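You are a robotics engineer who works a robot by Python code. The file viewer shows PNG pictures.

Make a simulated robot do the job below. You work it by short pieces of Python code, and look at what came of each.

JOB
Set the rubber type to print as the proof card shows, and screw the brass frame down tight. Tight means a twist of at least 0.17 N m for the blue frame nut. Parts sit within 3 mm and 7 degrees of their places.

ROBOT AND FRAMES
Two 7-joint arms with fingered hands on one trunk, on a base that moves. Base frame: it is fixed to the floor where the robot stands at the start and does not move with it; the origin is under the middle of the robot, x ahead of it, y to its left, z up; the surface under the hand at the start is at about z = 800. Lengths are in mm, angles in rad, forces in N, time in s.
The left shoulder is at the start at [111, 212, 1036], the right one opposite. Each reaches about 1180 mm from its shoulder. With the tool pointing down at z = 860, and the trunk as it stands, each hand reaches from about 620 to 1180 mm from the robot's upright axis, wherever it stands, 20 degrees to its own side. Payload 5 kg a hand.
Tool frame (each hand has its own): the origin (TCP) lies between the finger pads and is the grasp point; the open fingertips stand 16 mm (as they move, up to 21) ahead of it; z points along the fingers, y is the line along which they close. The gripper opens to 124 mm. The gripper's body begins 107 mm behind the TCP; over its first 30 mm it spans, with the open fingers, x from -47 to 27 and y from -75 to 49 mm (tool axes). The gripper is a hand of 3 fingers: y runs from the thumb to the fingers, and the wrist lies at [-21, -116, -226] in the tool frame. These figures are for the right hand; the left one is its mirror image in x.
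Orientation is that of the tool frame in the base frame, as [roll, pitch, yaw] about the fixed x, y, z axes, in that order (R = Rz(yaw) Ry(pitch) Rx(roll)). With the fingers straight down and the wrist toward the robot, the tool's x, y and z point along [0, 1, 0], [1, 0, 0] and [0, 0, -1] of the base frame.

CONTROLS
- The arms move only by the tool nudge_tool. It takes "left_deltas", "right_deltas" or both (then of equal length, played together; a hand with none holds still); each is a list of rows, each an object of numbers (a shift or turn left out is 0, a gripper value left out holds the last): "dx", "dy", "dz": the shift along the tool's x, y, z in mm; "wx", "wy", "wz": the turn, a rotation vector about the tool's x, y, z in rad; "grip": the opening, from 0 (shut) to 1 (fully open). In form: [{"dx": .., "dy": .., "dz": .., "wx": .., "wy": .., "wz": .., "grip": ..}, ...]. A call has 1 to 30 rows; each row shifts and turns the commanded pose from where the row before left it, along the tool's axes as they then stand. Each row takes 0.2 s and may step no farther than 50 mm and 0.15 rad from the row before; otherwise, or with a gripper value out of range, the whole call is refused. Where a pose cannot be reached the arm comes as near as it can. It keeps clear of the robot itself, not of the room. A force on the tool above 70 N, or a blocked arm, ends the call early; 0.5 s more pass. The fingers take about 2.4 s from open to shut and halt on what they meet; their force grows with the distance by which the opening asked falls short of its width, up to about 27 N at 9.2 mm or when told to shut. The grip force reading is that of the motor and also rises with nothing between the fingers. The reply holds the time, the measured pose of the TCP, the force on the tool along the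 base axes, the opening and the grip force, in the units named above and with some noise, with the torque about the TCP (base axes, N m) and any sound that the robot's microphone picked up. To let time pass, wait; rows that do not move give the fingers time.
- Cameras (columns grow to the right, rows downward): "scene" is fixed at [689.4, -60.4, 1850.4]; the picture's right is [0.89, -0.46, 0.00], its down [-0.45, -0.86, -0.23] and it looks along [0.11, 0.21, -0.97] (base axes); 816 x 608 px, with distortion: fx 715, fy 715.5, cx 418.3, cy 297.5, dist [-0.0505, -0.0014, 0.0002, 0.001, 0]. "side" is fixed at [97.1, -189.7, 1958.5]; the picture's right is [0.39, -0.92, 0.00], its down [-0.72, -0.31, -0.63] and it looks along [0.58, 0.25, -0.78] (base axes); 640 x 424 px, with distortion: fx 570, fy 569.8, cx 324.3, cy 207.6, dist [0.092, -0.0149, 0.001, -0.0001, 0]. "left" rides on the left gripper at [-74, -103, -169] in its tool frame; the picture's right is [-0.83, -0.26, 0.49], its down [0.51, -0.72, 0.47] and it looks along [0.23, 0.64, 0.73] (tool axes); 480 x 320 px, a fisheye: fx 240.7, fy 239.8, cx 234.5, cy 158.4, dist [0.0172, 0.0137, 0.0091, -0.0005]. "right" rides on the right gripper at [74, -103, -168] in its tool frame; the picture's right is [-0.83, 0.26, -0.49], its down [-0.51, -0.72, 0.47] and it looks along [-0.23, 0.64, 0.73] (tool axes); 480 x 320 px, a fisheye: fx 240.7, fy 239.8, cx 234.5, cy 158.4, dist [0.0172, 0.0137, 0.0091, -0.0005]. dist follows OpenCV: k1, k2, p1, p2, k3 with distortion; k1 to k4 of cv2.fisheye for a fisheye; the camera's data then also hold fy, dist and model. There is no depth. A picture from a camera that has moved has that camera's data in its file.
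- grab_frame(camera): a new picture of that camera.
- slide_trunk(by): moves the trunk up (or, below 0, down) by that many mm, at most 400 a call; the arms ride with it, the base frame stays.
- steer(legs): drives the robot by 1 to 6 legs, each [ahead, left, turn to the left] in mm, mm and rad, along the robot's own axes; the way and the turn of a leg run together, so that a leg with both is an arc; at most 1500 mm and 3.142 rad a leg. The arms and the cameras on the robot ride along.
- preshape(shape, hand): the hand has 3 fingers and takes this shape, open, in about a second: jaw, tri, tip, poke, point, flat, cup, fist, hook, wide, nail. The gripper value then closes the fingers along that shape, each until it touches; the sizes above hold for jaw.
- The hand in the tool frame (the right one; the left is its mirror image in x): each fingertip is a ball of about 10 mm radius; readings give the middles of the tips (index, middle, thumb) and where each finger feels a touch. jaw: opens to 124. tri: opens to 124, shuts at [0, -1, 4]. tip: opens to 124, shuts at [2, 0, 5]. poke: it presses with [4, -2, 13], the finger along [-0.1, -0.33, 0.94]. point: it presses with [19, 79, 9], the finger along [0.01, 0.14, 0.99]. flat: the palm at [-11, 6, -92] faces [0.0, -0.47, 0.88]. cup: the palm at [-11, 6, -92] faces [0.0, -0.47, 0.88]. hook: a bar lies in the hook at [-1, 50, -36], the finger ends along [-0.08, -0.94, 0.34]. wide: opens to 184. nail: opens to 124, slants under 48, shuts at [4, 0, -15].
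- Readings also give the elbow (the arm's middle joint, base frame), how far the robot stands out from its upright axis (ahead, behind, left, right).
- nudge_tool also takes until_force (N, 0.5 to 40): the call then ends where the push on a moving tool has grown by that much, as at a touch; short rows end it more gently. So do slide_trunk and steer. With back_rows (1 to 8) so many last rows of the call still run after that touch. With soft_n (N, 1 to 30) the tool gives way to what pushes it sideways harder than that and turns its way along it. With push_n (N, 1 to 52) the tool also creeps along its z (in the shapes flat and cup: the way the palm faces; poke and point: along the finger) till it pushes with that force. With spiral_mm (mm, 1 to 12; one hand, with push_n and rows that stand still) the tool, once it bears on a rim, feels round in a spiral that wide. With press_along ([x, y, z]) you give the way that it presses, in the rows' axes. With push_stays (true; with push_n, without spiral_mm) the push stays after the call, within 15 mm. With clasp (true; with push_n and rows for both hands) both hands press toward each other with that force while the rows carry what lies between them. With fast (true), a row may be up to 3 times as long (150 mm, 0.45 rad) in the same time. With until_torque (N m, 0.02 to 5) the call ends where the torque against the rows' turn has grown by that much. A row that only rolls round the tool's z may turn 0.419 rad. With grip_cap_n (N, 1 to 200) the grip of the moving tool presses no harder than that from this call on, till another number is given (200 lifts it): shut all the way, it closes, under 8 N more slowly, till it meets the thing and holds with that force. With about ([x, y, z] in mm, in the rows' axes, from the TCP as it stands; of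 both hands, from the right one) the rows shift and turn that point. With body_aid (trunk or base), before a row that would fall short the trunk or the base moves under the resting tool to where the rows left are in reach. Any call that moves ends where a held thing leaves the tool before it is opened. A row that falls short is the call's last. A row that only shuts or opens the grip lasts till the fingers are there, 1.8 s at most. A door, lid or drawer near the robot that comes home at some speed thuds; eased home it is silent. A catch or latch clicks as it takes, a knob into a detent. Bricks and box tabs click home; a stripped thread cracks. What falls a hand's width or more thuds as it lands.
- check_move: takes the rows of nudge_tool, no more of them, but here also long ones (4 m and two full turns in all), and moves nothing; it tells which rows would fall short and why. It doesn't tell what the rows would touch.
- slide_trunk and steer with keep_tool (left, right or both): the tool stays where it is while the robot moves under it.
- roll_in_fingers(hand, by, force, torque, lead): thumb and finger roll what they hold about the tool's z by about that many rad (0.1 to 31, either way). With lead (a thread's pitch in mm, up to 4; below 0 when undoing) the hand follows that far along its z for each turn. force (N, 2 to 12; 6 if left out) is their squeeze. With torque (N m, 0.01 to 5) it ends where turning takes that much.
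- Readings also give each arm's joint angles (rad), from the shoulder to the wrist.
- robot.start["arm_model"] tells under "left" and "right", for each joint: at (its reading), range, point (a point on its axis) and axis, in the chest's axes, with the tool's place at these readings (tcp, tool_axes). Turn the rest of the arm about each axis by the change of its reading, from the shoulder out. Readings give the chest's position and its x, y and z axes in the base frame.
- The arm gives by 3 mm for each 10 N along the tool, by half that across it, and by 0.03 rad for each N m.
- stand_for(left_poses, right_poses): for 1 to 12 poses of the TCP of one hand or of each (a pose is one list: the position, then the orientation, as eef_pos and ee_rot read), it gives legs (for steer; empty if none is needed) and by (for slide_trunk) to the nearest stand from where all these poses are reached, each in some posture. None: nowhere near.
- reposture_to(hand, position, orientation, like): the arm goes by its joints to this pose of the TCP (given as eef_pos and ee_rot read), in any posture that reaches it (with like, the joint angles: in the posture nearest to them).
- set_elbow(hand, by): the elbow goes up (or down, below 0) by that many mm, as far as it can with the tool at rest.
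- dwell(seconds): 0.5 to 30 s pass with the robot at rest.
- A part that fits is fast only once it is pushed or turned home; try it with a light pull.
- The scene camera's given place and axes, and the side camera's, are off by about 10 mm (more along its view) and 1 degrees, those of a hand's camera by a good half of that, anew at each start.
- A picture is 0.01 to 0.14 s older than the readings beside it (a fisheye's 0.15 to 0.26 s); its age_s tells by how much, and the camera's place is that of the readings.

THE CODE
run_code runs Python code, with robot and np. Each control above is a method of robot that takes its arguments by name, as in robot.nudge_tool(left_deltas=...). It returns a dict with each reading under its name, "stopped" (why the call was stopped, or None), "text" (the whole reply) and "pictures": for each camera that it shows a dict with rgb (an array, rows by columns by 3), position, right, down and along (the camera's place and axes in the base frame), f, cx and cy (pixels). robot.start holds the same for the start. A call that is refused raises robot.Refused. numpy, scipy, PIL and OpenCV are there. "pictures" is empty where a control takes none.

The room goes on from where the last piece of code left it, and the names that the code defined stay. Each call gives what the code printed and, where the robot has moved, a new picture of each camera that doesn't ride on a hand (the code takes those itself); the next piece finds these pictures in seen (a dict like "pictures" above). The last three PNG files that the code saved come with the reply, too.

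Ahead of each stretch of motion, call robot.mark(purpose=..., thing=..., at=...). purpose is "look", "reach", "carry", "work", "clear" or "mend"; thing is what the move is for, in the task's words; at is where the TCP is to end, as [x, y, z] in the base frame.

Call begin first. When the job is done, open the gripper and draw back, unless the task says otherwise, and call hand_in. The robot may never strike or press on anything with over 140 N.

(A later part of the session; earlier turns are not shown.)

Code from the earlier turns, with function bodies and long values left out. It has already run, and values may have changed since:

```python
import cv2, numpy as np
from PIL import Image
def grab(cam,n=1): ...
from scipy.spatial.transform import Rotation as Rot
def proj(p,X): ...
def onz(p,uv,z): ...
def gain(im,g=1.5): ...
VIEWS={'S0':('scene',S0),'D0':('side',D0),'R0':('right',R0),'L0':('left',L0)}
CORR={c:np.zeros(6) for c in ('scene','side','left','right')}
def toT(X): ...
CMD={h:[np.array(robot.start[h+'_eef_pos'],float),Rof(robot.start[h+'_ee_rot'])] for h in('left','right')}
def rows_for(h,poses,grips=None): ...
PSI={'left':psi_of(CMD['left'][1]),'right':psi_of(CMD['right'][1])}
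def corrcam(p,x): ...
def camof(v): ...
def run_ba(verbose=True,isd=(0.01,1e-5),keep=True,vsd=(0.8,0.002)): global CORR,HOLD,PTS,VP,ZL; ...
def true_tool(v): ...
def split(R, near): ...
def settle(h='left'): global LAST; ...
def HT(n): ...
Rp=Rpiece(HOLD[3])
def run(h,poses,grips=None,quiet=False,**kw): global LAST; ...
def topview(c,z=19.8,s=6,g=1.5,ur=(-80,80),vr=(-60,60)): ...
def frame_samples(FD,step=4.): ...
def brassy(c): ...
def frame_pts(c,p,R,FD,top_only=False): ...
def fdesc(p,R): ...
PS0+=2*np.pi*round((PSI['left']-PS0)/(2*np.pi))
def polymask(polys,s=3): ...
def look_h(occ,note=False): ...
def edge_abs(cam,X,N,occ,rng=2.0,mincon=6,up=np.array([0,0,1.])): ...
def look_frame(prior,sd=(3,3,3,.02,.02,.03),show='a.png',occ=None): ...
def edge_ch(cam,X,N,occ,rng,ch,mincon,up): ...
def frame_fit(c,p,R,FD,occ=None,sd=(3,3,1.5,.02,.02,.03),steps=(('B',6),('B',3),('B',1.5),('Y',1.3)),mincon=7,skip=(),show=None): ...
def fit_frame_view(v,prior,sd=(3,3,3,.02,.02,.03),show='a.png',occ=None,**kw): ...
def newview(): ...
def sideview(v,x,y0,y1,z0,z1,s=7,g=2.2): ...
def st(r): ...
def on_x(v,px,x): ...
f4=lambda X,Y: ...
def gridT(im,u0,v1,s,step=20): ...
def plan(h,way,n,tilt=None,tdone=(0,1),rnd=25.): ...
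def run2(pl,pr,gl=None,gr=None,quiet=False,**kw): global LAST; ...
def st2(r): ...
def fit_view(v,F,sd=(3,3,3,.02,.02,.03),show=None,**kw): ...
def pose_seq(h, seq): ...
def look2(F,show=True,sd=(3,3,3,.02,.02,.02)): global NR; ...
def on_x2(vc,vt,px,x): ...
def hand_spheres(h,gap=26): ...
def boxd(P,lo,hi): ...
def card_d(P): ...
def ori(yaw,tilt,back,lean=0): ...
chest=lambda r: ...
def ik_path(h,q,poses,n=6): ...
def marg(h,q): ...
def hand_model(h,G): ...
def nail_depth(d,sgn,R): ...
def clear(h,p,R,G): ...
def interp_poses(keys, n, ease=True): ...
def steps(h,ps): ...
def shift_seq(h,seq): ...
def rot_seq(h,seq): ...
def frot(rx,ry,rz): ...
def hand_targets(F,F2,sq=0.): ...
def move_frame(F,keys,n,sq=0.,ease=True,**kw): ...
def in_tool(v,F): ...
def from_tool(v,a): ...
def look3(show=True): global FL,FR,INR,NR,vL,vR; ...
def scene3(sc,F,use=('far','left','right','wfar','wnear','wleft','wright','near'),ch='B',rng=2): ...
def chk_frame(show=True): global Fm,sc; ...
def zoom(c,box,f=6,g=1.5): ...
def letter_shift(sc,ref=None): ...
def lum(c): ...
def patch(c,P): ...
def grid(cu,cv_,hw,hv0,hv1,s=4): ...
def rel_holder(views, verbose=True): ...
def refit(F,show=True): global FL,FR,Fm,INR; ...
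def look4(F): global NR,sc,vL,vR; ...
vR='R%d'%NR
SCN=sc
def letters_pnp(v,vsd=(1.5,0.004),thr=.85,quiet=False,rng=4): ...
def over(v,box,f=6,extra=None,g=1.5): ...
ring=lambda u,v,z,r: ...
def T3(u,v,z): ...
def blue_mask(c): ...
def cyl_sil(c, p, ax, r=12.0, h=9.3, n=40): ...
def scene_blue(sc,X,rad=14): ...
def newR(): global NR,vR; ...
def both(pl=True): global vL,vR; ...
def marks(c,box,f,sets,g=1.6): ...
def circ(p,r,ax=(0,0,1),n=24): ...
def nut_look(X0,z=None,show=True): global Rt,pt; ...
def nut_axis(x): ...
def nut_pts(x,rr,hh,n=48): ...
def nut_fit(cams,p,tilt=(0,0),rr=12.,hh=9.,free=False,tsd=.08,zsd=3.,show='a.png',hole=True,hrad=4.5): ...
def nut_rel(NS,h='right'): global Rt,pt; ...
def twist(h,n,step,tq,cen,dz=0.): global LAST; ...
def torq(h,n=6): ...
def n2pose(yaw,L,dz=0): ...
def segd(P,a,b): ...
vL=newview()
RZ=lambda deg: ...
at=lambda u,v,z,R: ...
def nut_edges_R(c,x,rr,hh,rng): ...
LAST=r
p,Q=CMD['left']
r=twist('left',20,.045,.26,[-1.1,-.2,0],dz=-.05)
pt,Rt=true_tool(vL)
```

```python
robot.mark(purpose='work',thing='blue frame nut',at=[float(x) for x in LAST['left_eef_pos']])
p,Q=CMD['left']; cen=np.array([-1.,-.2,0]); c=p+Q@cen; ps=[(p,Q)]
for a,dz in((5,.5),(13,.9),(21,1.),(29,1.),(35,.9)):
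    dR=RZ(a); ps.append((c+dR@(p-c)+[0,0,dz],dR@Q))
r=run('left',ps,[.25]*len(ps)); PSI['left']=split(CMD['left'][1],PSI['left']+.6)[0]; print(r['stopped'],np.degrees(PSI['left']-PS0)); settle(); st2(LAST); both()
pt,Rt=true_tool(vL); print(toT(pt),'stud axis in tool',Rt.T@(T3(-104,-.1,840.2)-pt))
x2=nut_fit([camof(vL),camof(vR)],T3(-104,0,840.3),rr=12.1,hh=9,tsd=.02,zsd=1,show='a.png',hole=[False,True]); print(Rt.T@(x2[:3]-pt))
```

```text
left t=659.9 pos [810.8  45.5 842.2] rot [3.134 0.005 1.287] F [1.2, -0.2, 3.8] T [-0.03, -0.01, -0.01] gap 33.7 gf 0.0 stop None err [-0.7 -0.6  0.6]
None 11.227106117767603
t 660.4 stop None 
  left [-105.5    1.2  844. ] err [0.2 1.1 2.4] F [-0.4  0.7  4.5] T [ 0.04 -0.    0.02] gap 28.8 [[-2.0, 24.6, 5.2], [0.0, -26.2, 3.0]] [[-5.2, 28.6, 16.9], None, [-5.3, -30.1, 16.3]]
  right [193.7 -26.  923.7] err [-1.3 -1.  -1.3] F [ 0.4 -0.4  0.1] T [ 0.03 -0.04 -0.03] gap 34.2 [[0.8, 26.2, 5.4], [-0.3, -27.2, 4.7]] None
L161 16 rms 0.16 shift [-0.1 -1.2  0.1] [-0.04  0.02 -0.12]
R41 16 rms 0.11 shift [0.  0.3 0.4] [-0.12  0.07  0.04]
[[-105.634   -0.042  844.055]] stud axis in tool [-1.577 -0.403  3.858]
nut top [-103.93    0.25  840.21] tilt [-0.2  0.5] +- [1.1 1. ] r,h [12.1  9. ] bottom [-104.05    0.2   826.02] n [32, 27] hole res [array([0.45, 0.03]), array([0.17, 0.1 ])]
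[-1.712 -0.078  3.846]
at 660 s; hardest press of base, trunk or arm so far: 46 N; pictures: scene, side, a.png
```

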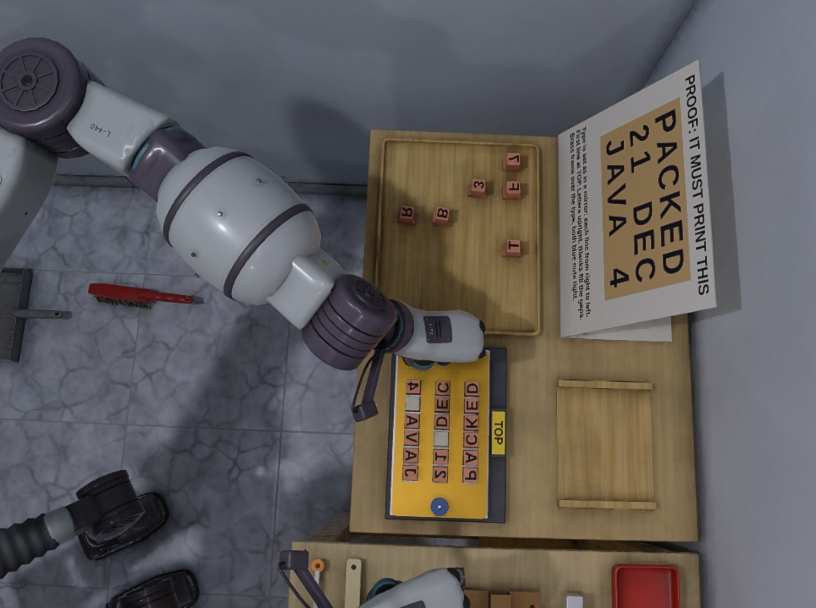

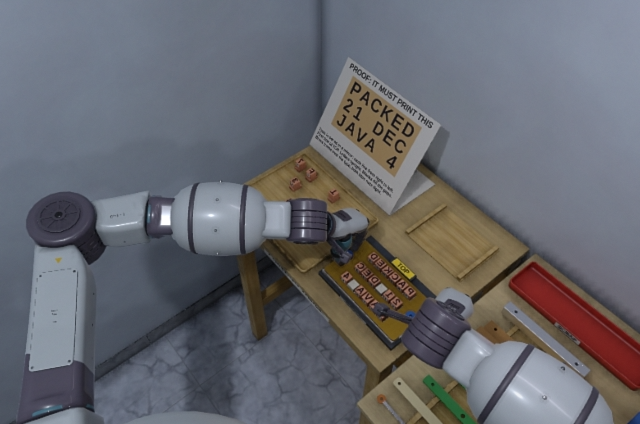

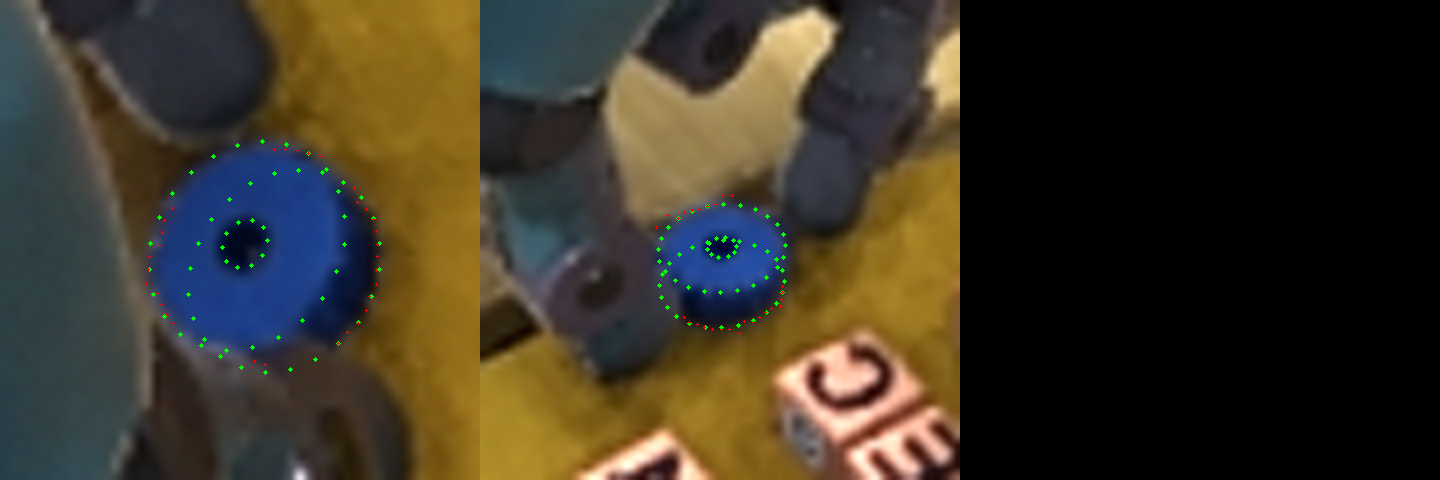

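```python
p,Q=CMD['left']; r=run('left',[(p+[0,0,.9],Q)]*3,[.2,0.,0.],grip_cap_n=200); print(r['stopped'],r['left_finger_force']); st2(r)
t0=r['left_torque'][2]
r=twist('left',8,.04,.26,[-1.4,-.2,0]); settle(); st2(LAST); print(LAST['left_finger_force'])
```

```text
left t=661.8 pos [813.   47.9 841.5] rot [3.133 0.002 1.283] F [-0.3, 1.9, 0.1] T [0.01, -0.05, 0.12] gap 23.6 gf 26.9 stop None err [ 1.5  1.8 -1. ]
None 26.9
t 661.8 stop None 
  left [-108.1    0.6  841.5] err [-2.3  0.5 -1. ] F [ 0.1 -1.7  0.5] T [0.04 0.03 0.12] gap 23.6 [[-5.3, 16.9, 4.2], [-1.3, -20.2, 3.0]] [[-4.8, 11.2, 3.9], None, [-2.8, -12.4, 3.0]]
  right [193.4 -25.9 923.7] err [-1.6 -0.9 -1.3] F [ 0.4 -0.1  0.3] T [ 0.01 -0.02  0.03] gap 34.2 [[0.8, 26.2, 5.4], [-0.3, -27.2, 4.7]] None
turned -0.311 None None T [-0.02, -0.06, 0.21] F [1.6, 3.5, 0.3] grip 26.7 [[-5.1, 18.0, 3.9], [12.5, -3.4, -69.8], [-4.4, -19.8, 2.9]] [[-6.4, 11.5, 3.5], None, [-2.2, -11.8, 2.8]] [489.7, 503.5, 1083.7]
t 664.4 stop None 
  left [-107.3    0.3  842. ] err [-1.7 -0.2 -0.5] F [-3.6 -0.   0.4] T [0.02 0.02 0.23] gap 23.2 [[-5.1, 18.0, 3.9], [-4.4, -19.8, 2.9]] [[-6.2, 12.3, 3.8], None, [-2.5, -12.7, 3.1]]
  right [193.4 -25.7 923.5] err [-1.6 -0.7 -1.5] F [-0.2  0.2  0. ] T [ 0.02  0.   -0.01] gap 34.2 [[0.8, 26.2, 5.4], [-0.3, -27.2, 4.7]] None
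27.2
at 664 s; hardest press of base, trunk or arm so far: 46 N; pictures: scene, side
```

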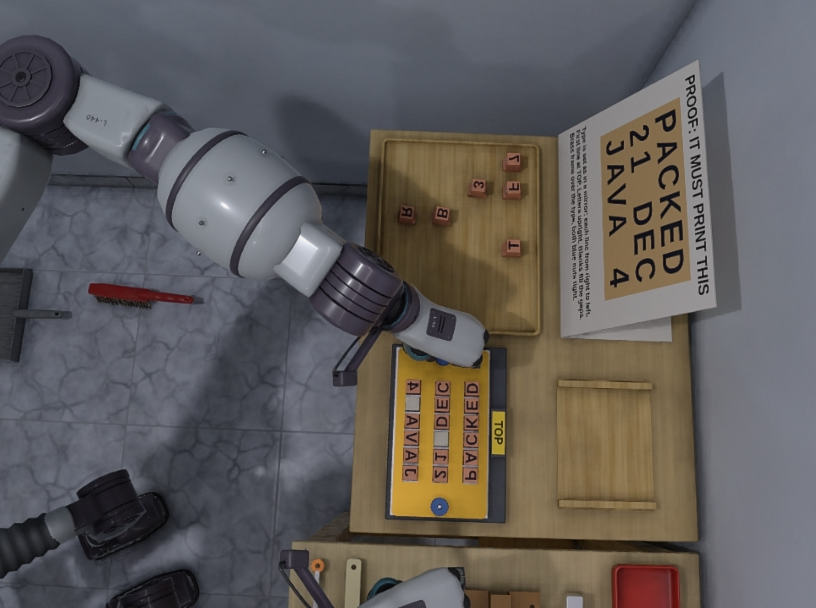

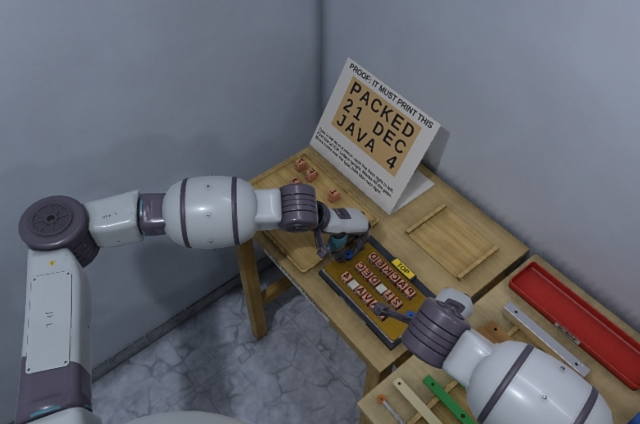

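```python
for k in range(2):
    settle(); print(LAST['left_torque'],LAST['left_mean force'],LAST['left_ee_rot'],LAST['left_touch'],LAST.get('sound'))
both(); pt,Rt=true_tool(vL); print(toT(pt),'stud axis in tool',Rt.T@(T3(-104,-.1,840.2)-pt))
x2=nut_fit([camof(vL),camof(vR)],T3(-104,0,840.3),rr=12.1,hh=9,tsd=.02,zsd=1,show='a.png',hole=[False,False])
```

```text
[-0.03, -0.02, 0.2] [1.57, 3.87, 0.45] [3.134, 0.003, 0.973] [[-6.1, 12.6, 4.6], None, [-3.0, -12.6, 3.0]] None
[0.03, -0.03, 0.23] [1.51, 3.6, 0.49] [3.134, 0.003, 0.973] [[-5.9, 12.1, 4.3], None, [-2.8, -12.3, 3.8]] None
L162 16 rms 0.13 shift [-0.5 -0.2  1.4] [-0.    0.06 -0.13]
R42 16 rms 0.11 shift [-0.1  0.2  0.5] [-0.04  0.08  0.03]
[[-107.807    0.152  843.406]] stud axis in tool [-3.803  0.171  3.216]
nut top [-103.54   -0.09  840.56] tilt [-0.3  0.8] +- [1.1 1.1] r,h [12.1  9. ] bottom [-103.73   -0.15  826.36] n [18, 30] hole res [array([0.94, 0.09]), array([0.21, 0.16])]
at 665 s; hardest press of base, trunk or arm so far: 46 N; pictures: scene, side, a.png
```

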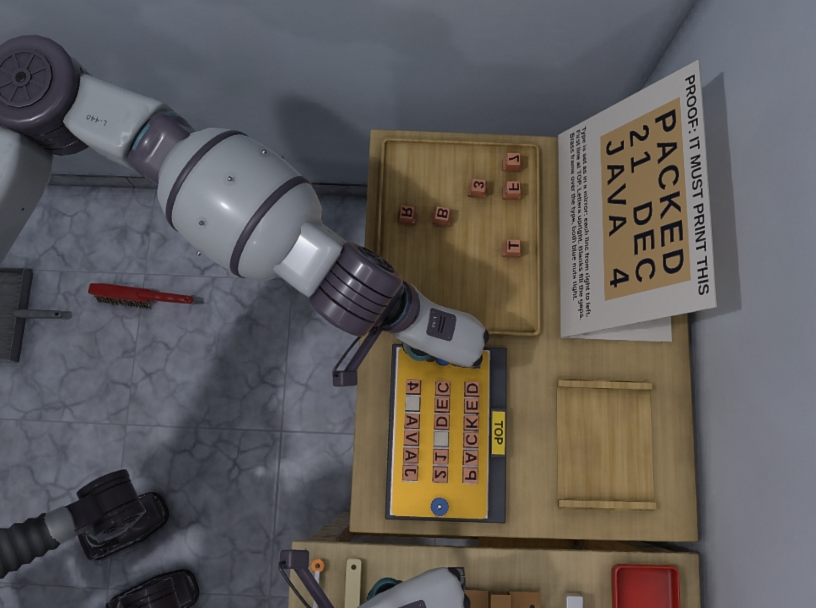

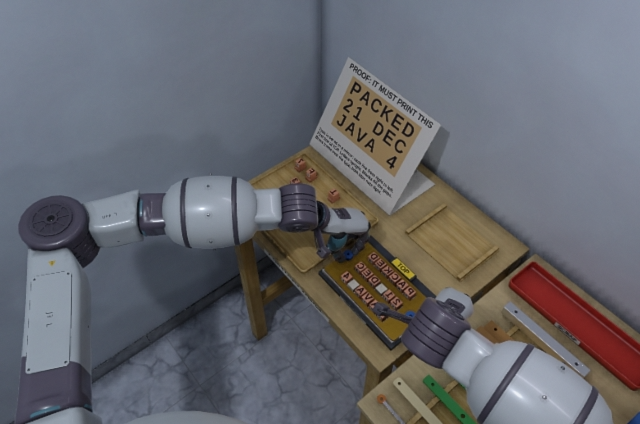

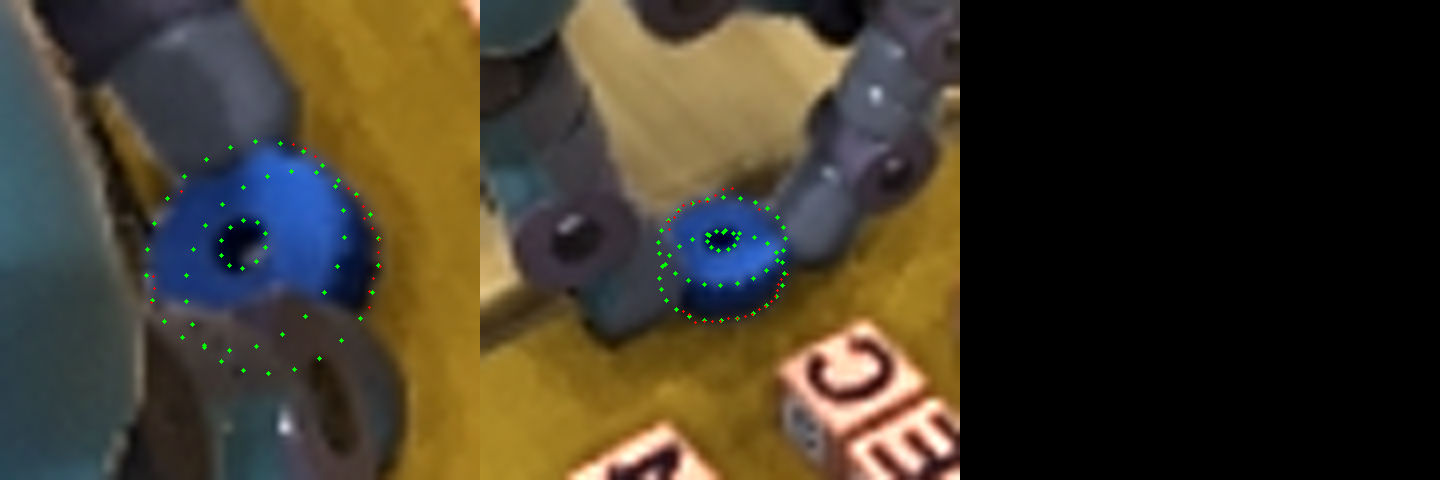

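```python
p,Q=CMD['left']; LW=(T3(-185,-55,935),ori(0,0,0,0))
psW=[(p,Q)]+interp_poses([(0,p,Q),(.33,p+[0,0,36],Q),(1,*LW)],8); print(steps('left',psW))
ck=robot.check_move(left_deltas=rows_for('left',psW))['text']; print(ck[:60])
if ck.startswith('every'):
    robot.mark(purpose='clear',thing='blue frame nut',at=[float(x) for x in LW[0]])
    r=run('left',psW,[.3]*4+[.5]*5); print(r['stopped'],'leant' in r['text'],r['left_elbow'])
settle(); st2(LAST); both(); sc=corrcam(grab('scene',8),CORR['scene']); letter_shift(sc,SCN)
for sg in(-1,1): nut_fit([camof(vL),camof(vR),sc],T3(sg*104,0,840.3),rr=12.1,hh=9,tsd=.02,zsd=1,show=None,hole=False)
im=topview(sc,z=19.8,s=5,ur=(-135,135),vr=(-80,100)); Image.fromarray(np.vstack([im,im[:,::-1][150:]])).save('a.png')
c=camof(vL); P=proj(c,np.array([T3(u,v,826) for u in(-130,130) for v in(-80,95)])); lo=np.maximum(P.min(0)-8,0).astype(int); hi=np.minimum(P.max(0)+8,[480,320]).astype(int)
Image.fromarray(over(vL,(lo[0],lo[1],hi[0],hi[1]),7)).save('b.png')
```

```text
(np.float64(32.1), np.float64(0.038))
every row is in reach
left fingertips at the last pose, as n
left t=668.5 pos [799.8 142.5 934.9] rot [-3.138  0.004  1.086] F [0.8, 0.2, -0.5] T [0.0, -0.02, 0.03] gap 61.3 gf 0.1 stop None err [ 0.3  0.6 -0.1]
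None False [431.9, 557.3, 1114.2]
t 669.0 stop None 
  left [-185.9  -55.1  934.6] err [-0.9 -0.1 -0.4] F [ 0.1 -0.3  0. ] T [-0.    0.01  0.  ] gap 61.3 [[-0.2, 39.8, 5.2], [0.2, -42.1, 4.1]] None
  right [193.6 -25.7 923.5] err [-1.4 -0.7 -1.5] F [ 0.3 -0.1 -0.2] T [0.   0.   0.02] gap 34.2 [[0.8, 26.2, 5.4], [-0.3, -27.2, 4.7]] None
L163 16 rms 0.09 shift [-0.8  0.4  1.4] [ 0.02 -0.03 -0.09]
R43 16 rms 0.11 shift [0.  0.3 0.6] [-0.1   0.1   0.04]
du
 [[-0.  -0.  -0.  -0.   0.  -0. ]
 [-0.  -0.   0.   0.  -0.   0. ]
 [-0.   0.1 -0.  -0.  -0.  -0.7]] 
dv
 [[ 0.   0.  -0.   0.   0.  -0. ]
 [-0.   0.  -0.  -0.   0.  -0. ]
 [ 0.  -0.  -0.  -0.  -0.  -0.1]]
nut top [-103.91    0.02  840.14] tilt [-0.3  0.7] +- [0.9 1. ] r,h [12.1  9. ] bottom [-104.08   -0.04  825.94] n [45, 42, 41] hole res [array([0.35, 0.76]), array([0.07, 0.21]), array([-0.2,  1.2])]
nut top [104.01   0.08 839.85] tilt [-0.8  0.1] +- [1.  0.9] r,h [12.1  9. ] bottom [103.98  -0.12 825.65] n [33, 50, 50] hole res [array([-0.35,  0.37]), array([-0.13,  0.45]), array([-0.2 , -1.58])]
at 669 s; hardest press of base, trunk or arm so far: 46 N; pictures: scene, side, a.png, b.png
```

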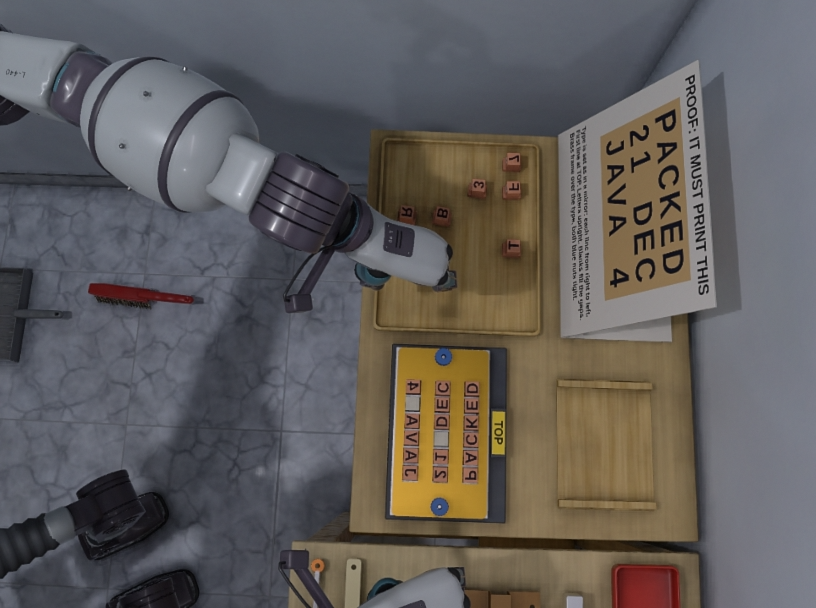

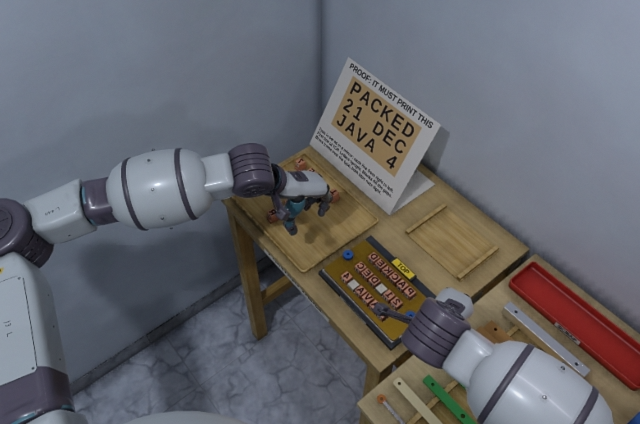

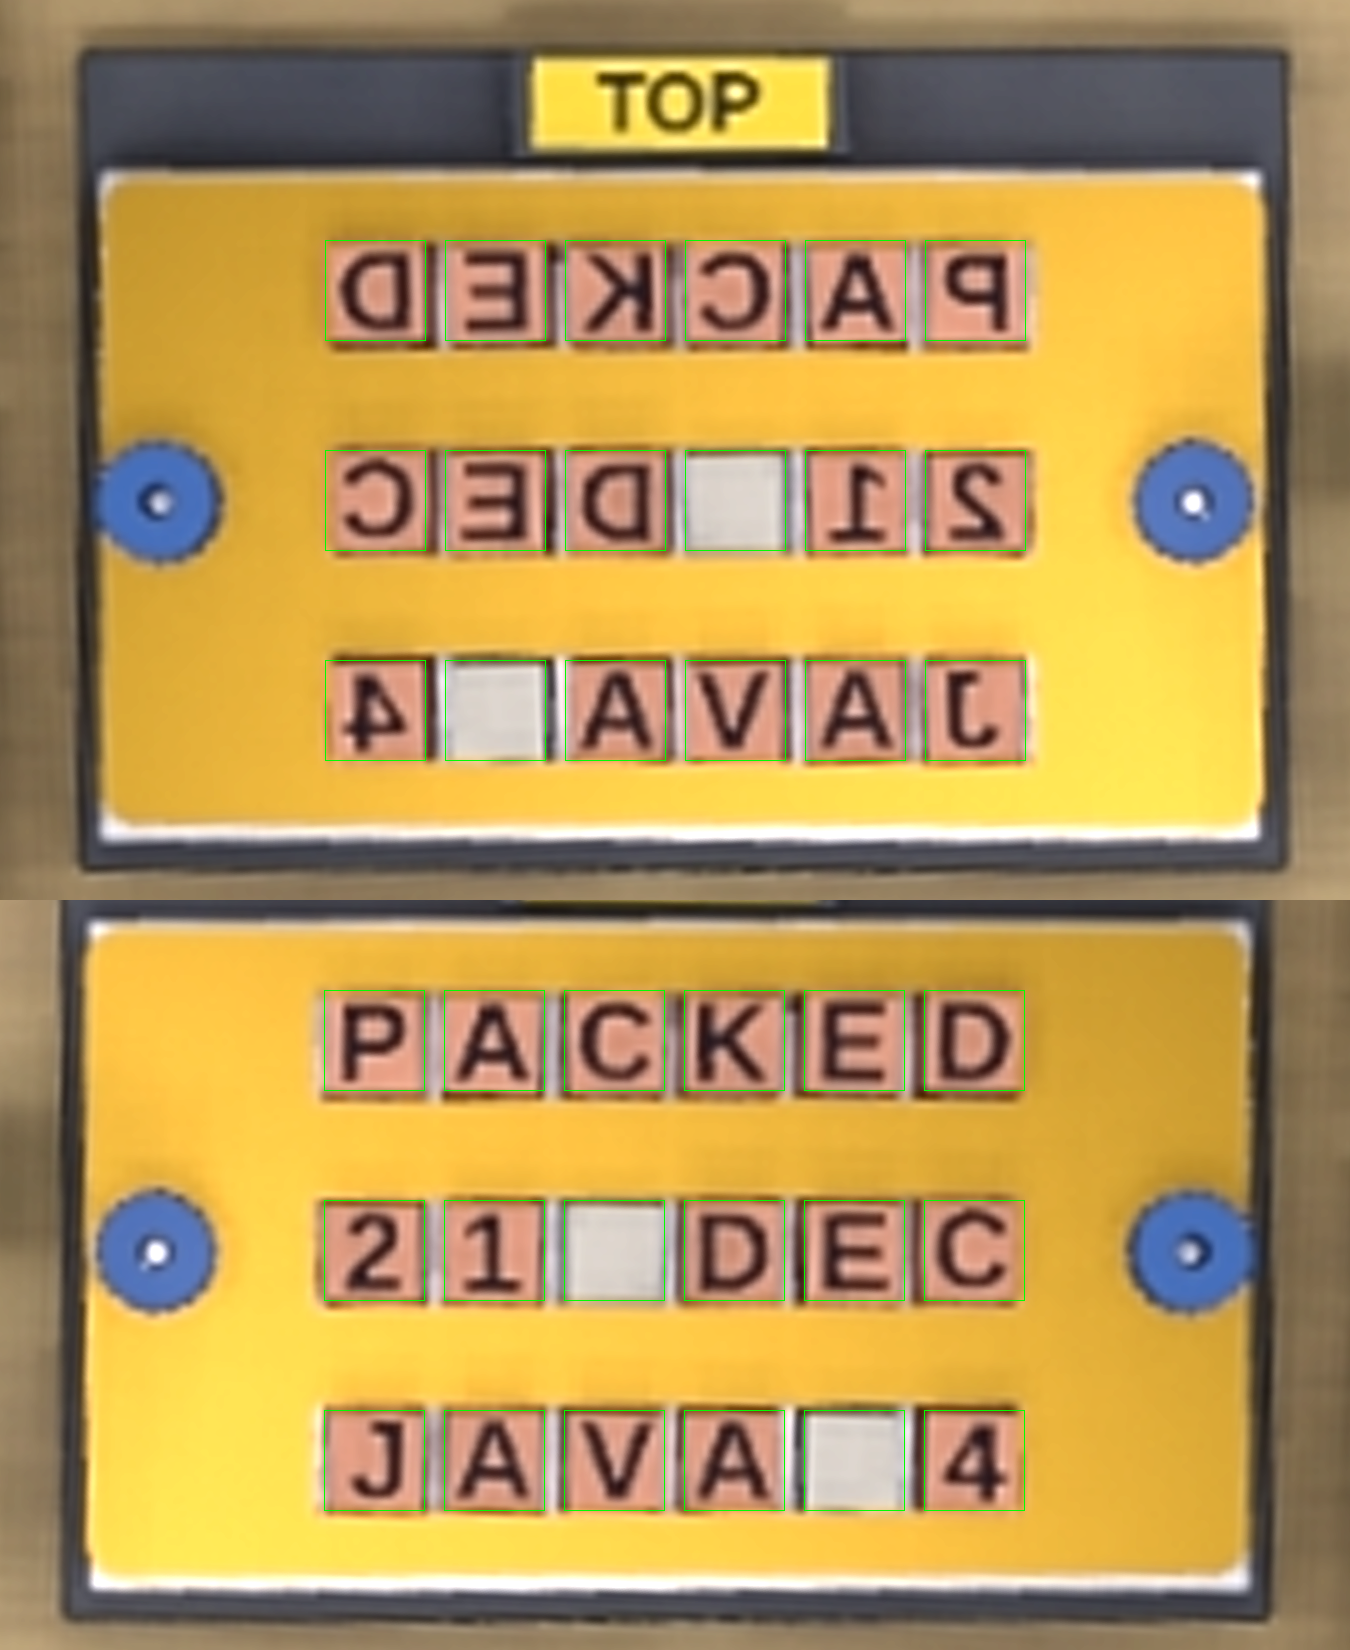

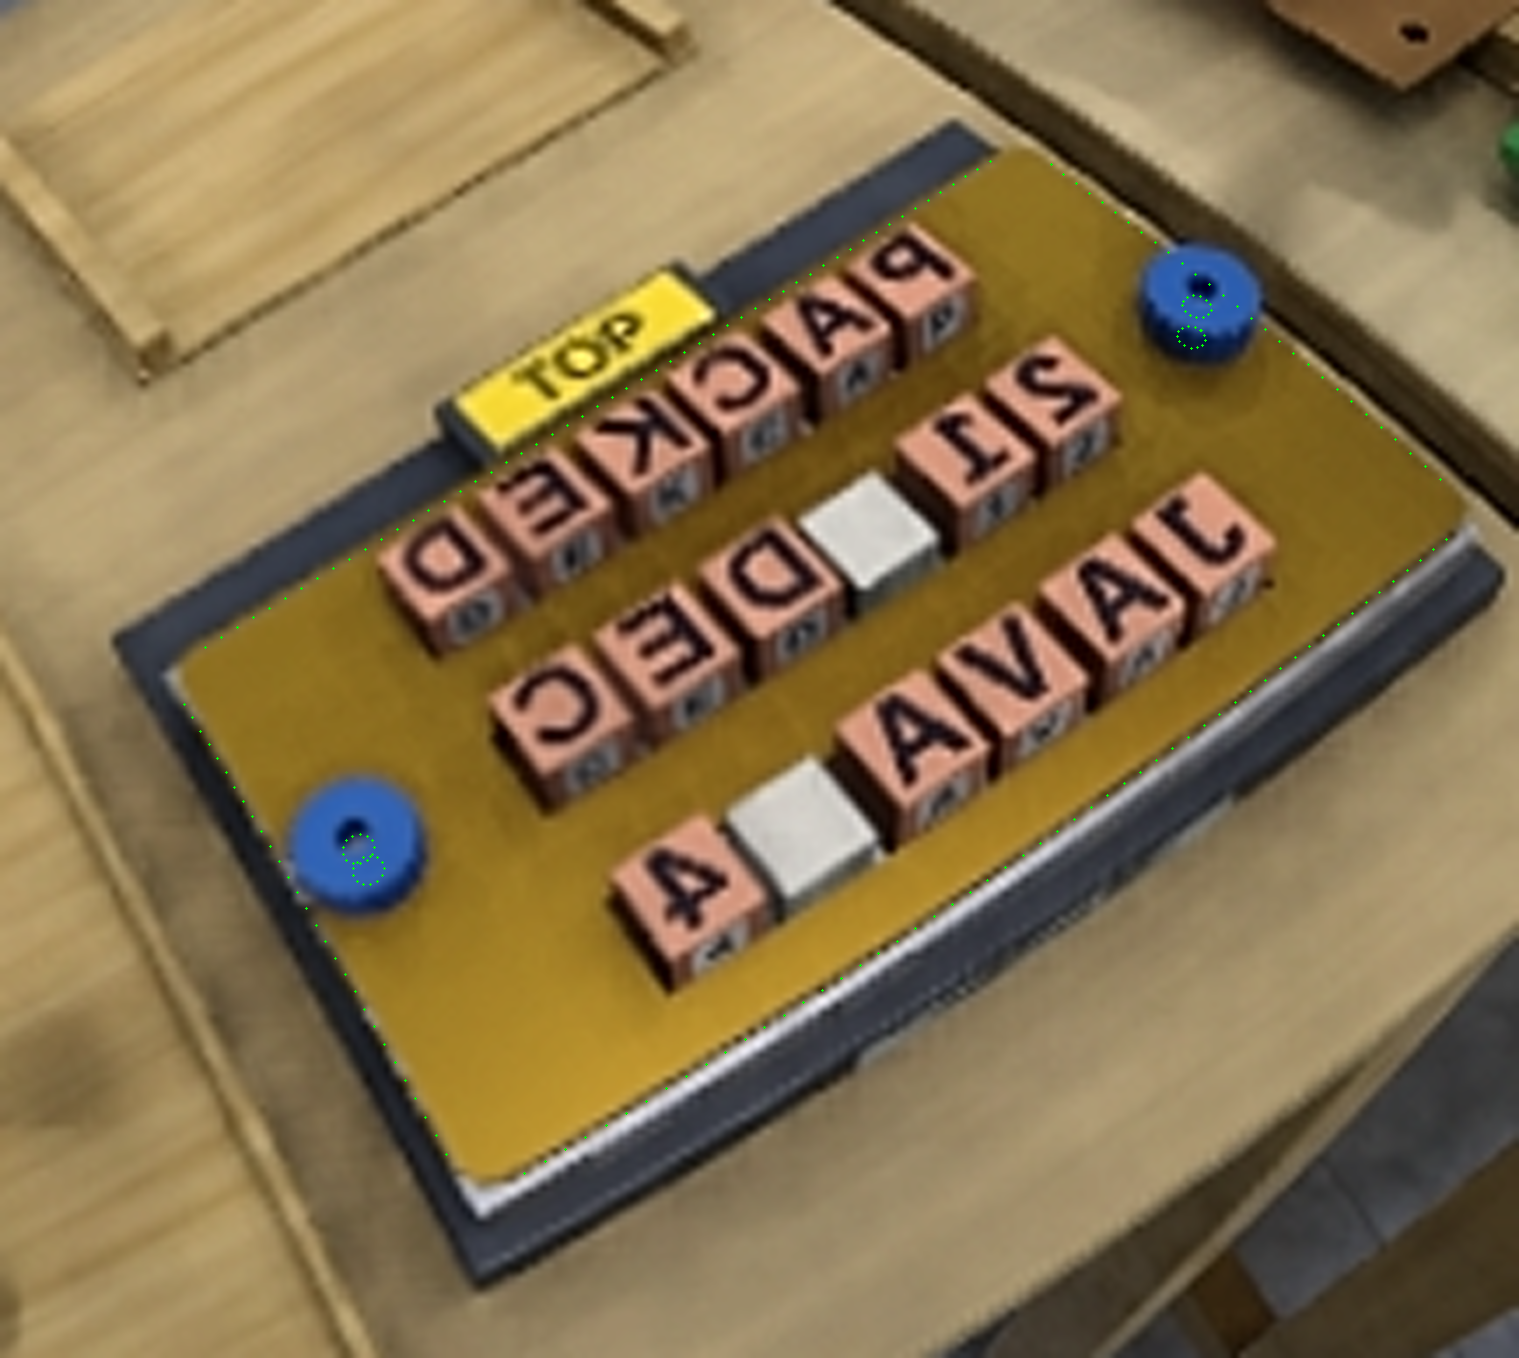

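```python
S0=robot.start['pictures']; print(list(S0))
sd1=grab('side',6); sc1=grab('scene',4)
Image.fromarray(np.vstack([np.hstack([cv2.resize(S0['side']['rgb'][130:,200:],None,fx=1.8,fy=1.8),cv2.resize(sd1['rgb'][130:,200:],None,fx=1.8,fy=1.8)]),cv2.resize(np.hstack([S0['scene']['rgb'][40:,270:740],sc1['rgb'][40:,270:740]]),(1584,957))])).save('a.png')
def orth(c,z,ur=(140,760),vr=(-260,380),s=.8):
    U,V=np.meshgrid(np.arange(ur[0],ur[1],1/s),np.arange(vr[1],vr[0],-1/s)); P=np.array(HOLD[:3])*[1,1,0]+np.stack([U,V,0*U+z],-1).reshape(-1,3)@Rp.T
    q=proj(c,P).reshape(*U.shape,2).astype(np.float32); return gain(cv2.remap(c['rgb'],q[...,0],q[...,1],cv2.INTER_CUBIC),1.4)
for k,(h,c) in VIEWS.items() if False else [(k,v) for k,v in VIEWS.items() if v is not None]:
    if h=='right' and k in('R0','R1','R2','R3','R43'): print(k,toT(c['position']).round(0))
print([k for k,v in VIEWS.items() if v is not None and v[0]=='right'])
ims=[S0[k]['rgb'] for k in('right','left') if k in S0]+[camof(vR)['rgb'],camof(vL)['rgb']]
ims=[cv2.resize(gain(i,1.4),None,fx=1.6,fy=1.6) for i in ims]
Image.fromarray(np.vstack([np.hstack(ims[k:k+2]) for k in range(0,len(ims),2)])).save('b.png')
```

```text
['scene', 'right', 'left', 'side']
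R0 [[ 171. -177. 1262.]]
R1 [[ 120.  117. 1027.]]
R2 [[118. 114. 993.]]
R3 [[105. 114. 994.]]
R43 [[ 145. -144. 1091.]]
['R0', 'R1', 'R2', 'R3', 'R4', 'R5', 'R6', 'R7', 'R8', 'R9', 'R10', 'R11', 'R12', 'R13', 'R14', 'R15', 'R16', 'R17', 'R18', 'R19', 'R20', 'R21', 'R22', 'R23', 'R24', 'R25', 'R26', 'R27', 'R28', 'R29', 'R30', 'R31', 'R32', 'R33', 'R34', 'R35', 'R36', 'R37', 'R38', 'R39', 'R40', 'R41', 'R42', 'R43']
at 669 s; hardest press of base, trunk or arm so far: 46 N; pictures: a.png, b.png
```

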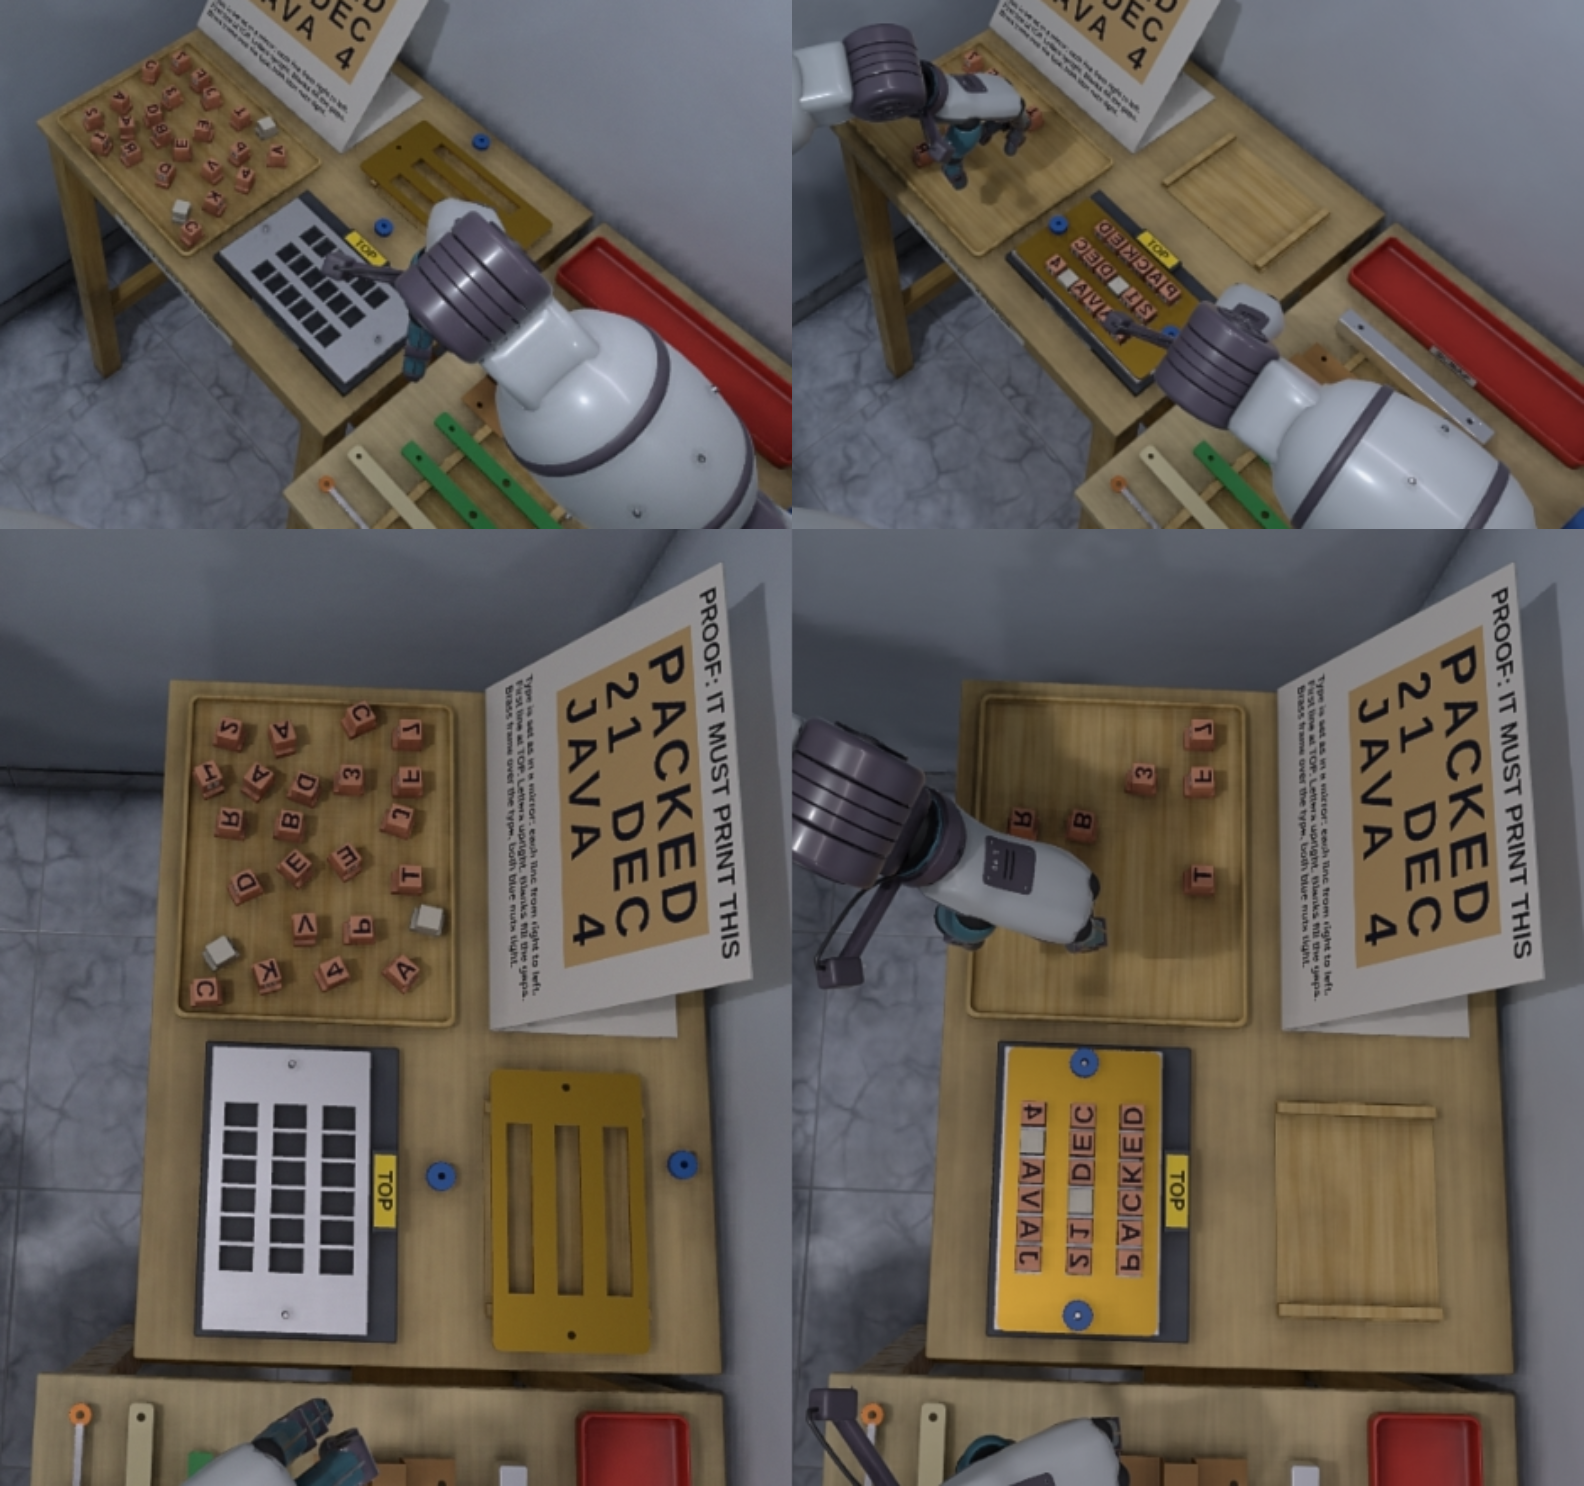

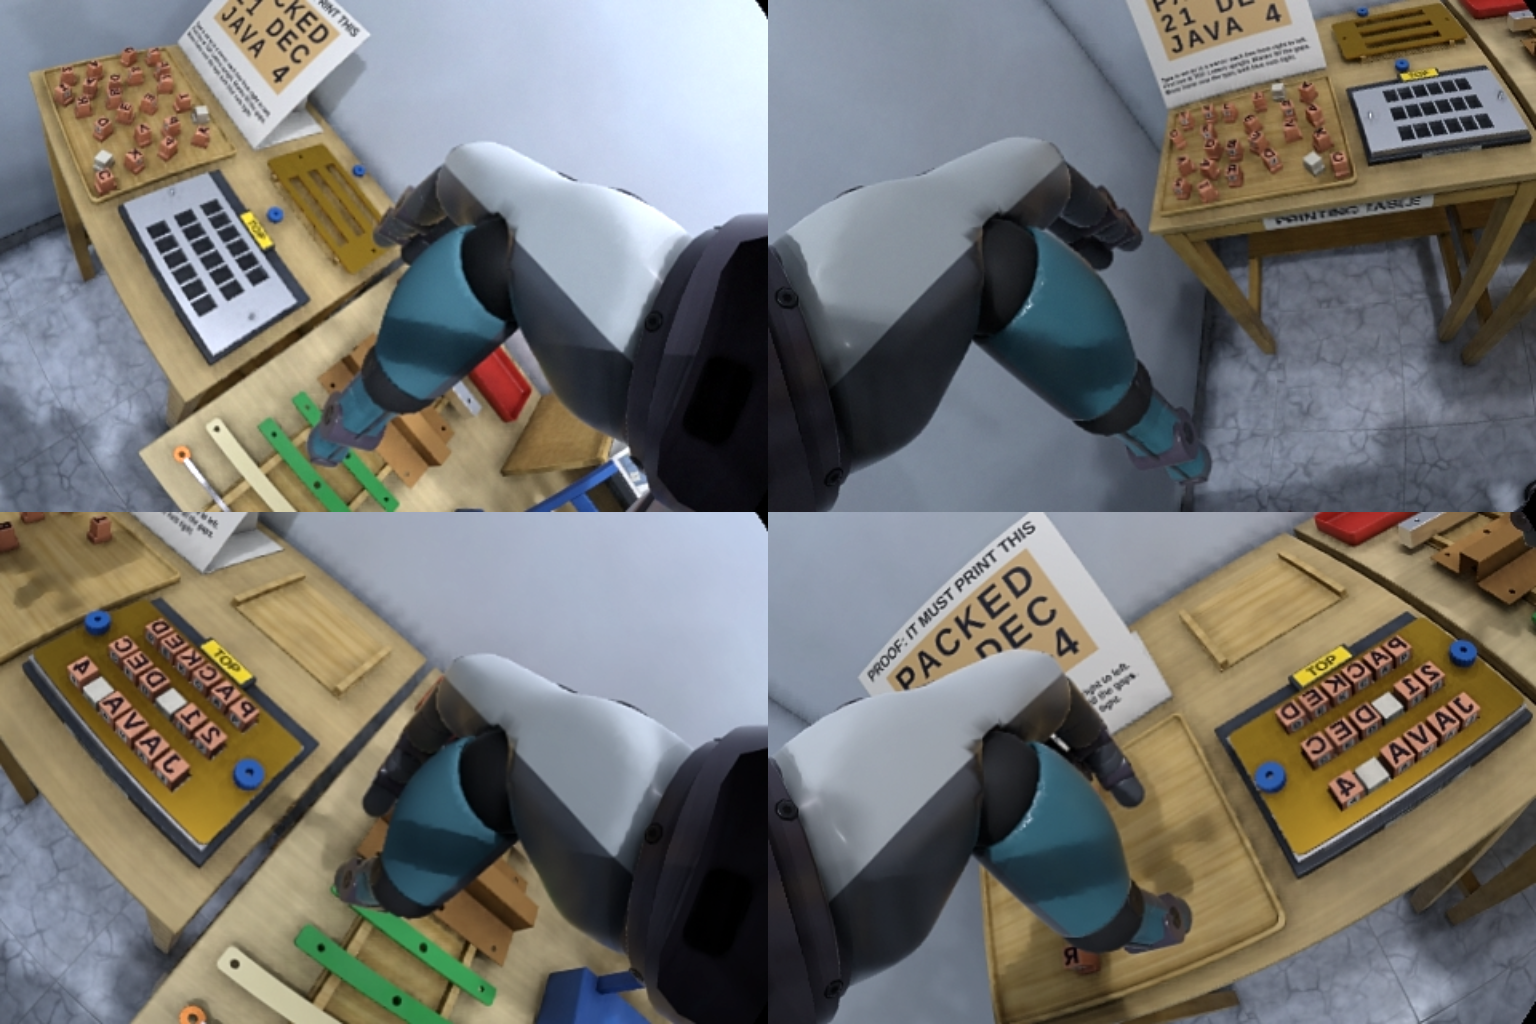

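```python
c0=camof('R0'); c1=camof('R43'); cs=corrcam(sd1,CORR['side']) if 'side' in CORR else sd1
def zz(c,box,f):
    im=zoom(c,box,f,1.8).copy()
    for x in range(box[0],box[2],10): cv2.putText(im,str(x),((x-box[0])*f,12),0,.4,(255,255,0))
    for y in range(box[1],box[3],10): cv2.putText(im,str(y),(0,(y-box[1])*f+4),0,.4,(255,255,0))
    return im
a=zz(c0,(290,230,420,320),6); b=zz(c1,(300,230,430,320),6)
Image.fromarray(np.hstack([a,b])).save('a.png')
Image.fromarray(zz(cs,(590,380,640,424),12)).save('b.png')
for v in('R12','R16','R1','R8','R10'): 
    c=camof(v); m=(c['rgbf'][...,2]>2*c['rgbf'][...,0]+10)&(c['rgbf'][...,2]>1.5*c['rgbf'][...,1]); m[:,:300]=0; print(v,toT(c['position']).round(0),m.sum())
```

```text
R12 [[ 144. -117. 1041.]] 1
R16 [[ 143. -116. 1032.]] 1
R1 [[ 128.  109. 1039.]] 0
R8 [[ 182.   90. 1003.]] 0
R10 [[ 172.   94. 1009.]] 0
at 669 s; hardest press of base, trunk or arm so far: 46 N; pictures: a.png, b.png
```

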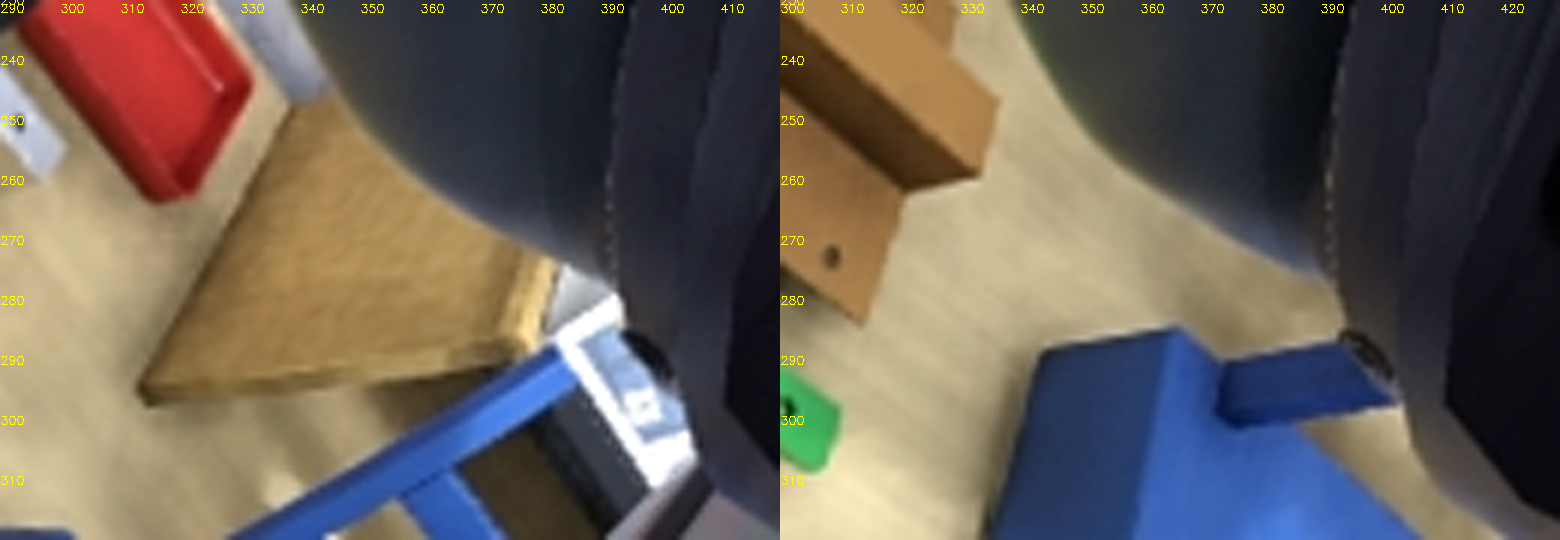

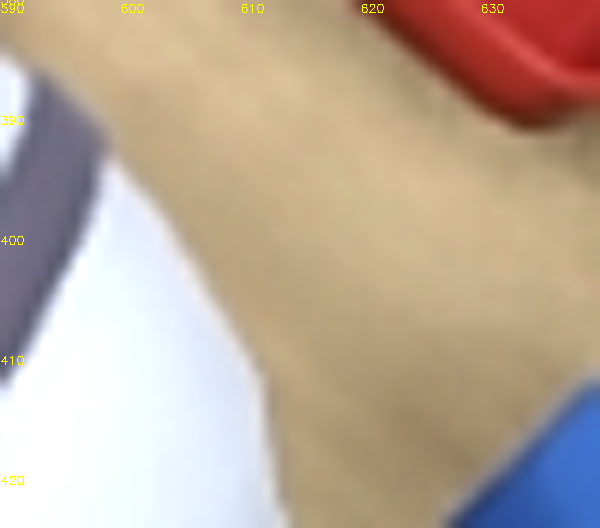

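```python
B=onz(c1,np.array([343.5,288.5]),799.5).reshape(3); print('block corner',toT(B))
hs=np.arange(10,120,.5); h=hs[np.argmin([np.linalg.norm(proj(c1,B+[0,0,z])[0]-[366,284]) for z in hs])]; print('height',h,proj(c1,B+[0,0,h]),'in start picture',proj(c0,B),proj(c0,B+[0,0,h]))
sets=[]
for uv in((373.5,290.5),(372,298.5),(375,301)):
    Pp=onz(c1,np.array(uv,float),799.5+h).reshape(3); print('post',toT(Pp)); sets.append((np.array([Pp+[0,0,z] for z in range(0,220,10)]),(0,255,0)))
sets.append((np.array([B+[0,0,z] for z in np.linspace(0,h,8)]),(255,0,0)))
Image.fromarray(np.hstack([marks(c0,np.array((280,250,410,320)),6,sets,1.8),marks(c1,np.array((300,250,430,320)),6,sets,1.8)])).save('a.png')
```

```text
block corner [[512.033  68.494 799.5  ]]
height 53.0 [[366.165 284.853]] in start picture [[286.305 318.559]] [[301.788 319.088]]
post [[540.04   69.815 852.5  ]]
post [[539.545  52.601 852.5  ]]
post [[551.541  52.568 852.5  ]]
at 669 s; hardest press of base, trunk or arm so far: 46 N; pictures: a.png
```

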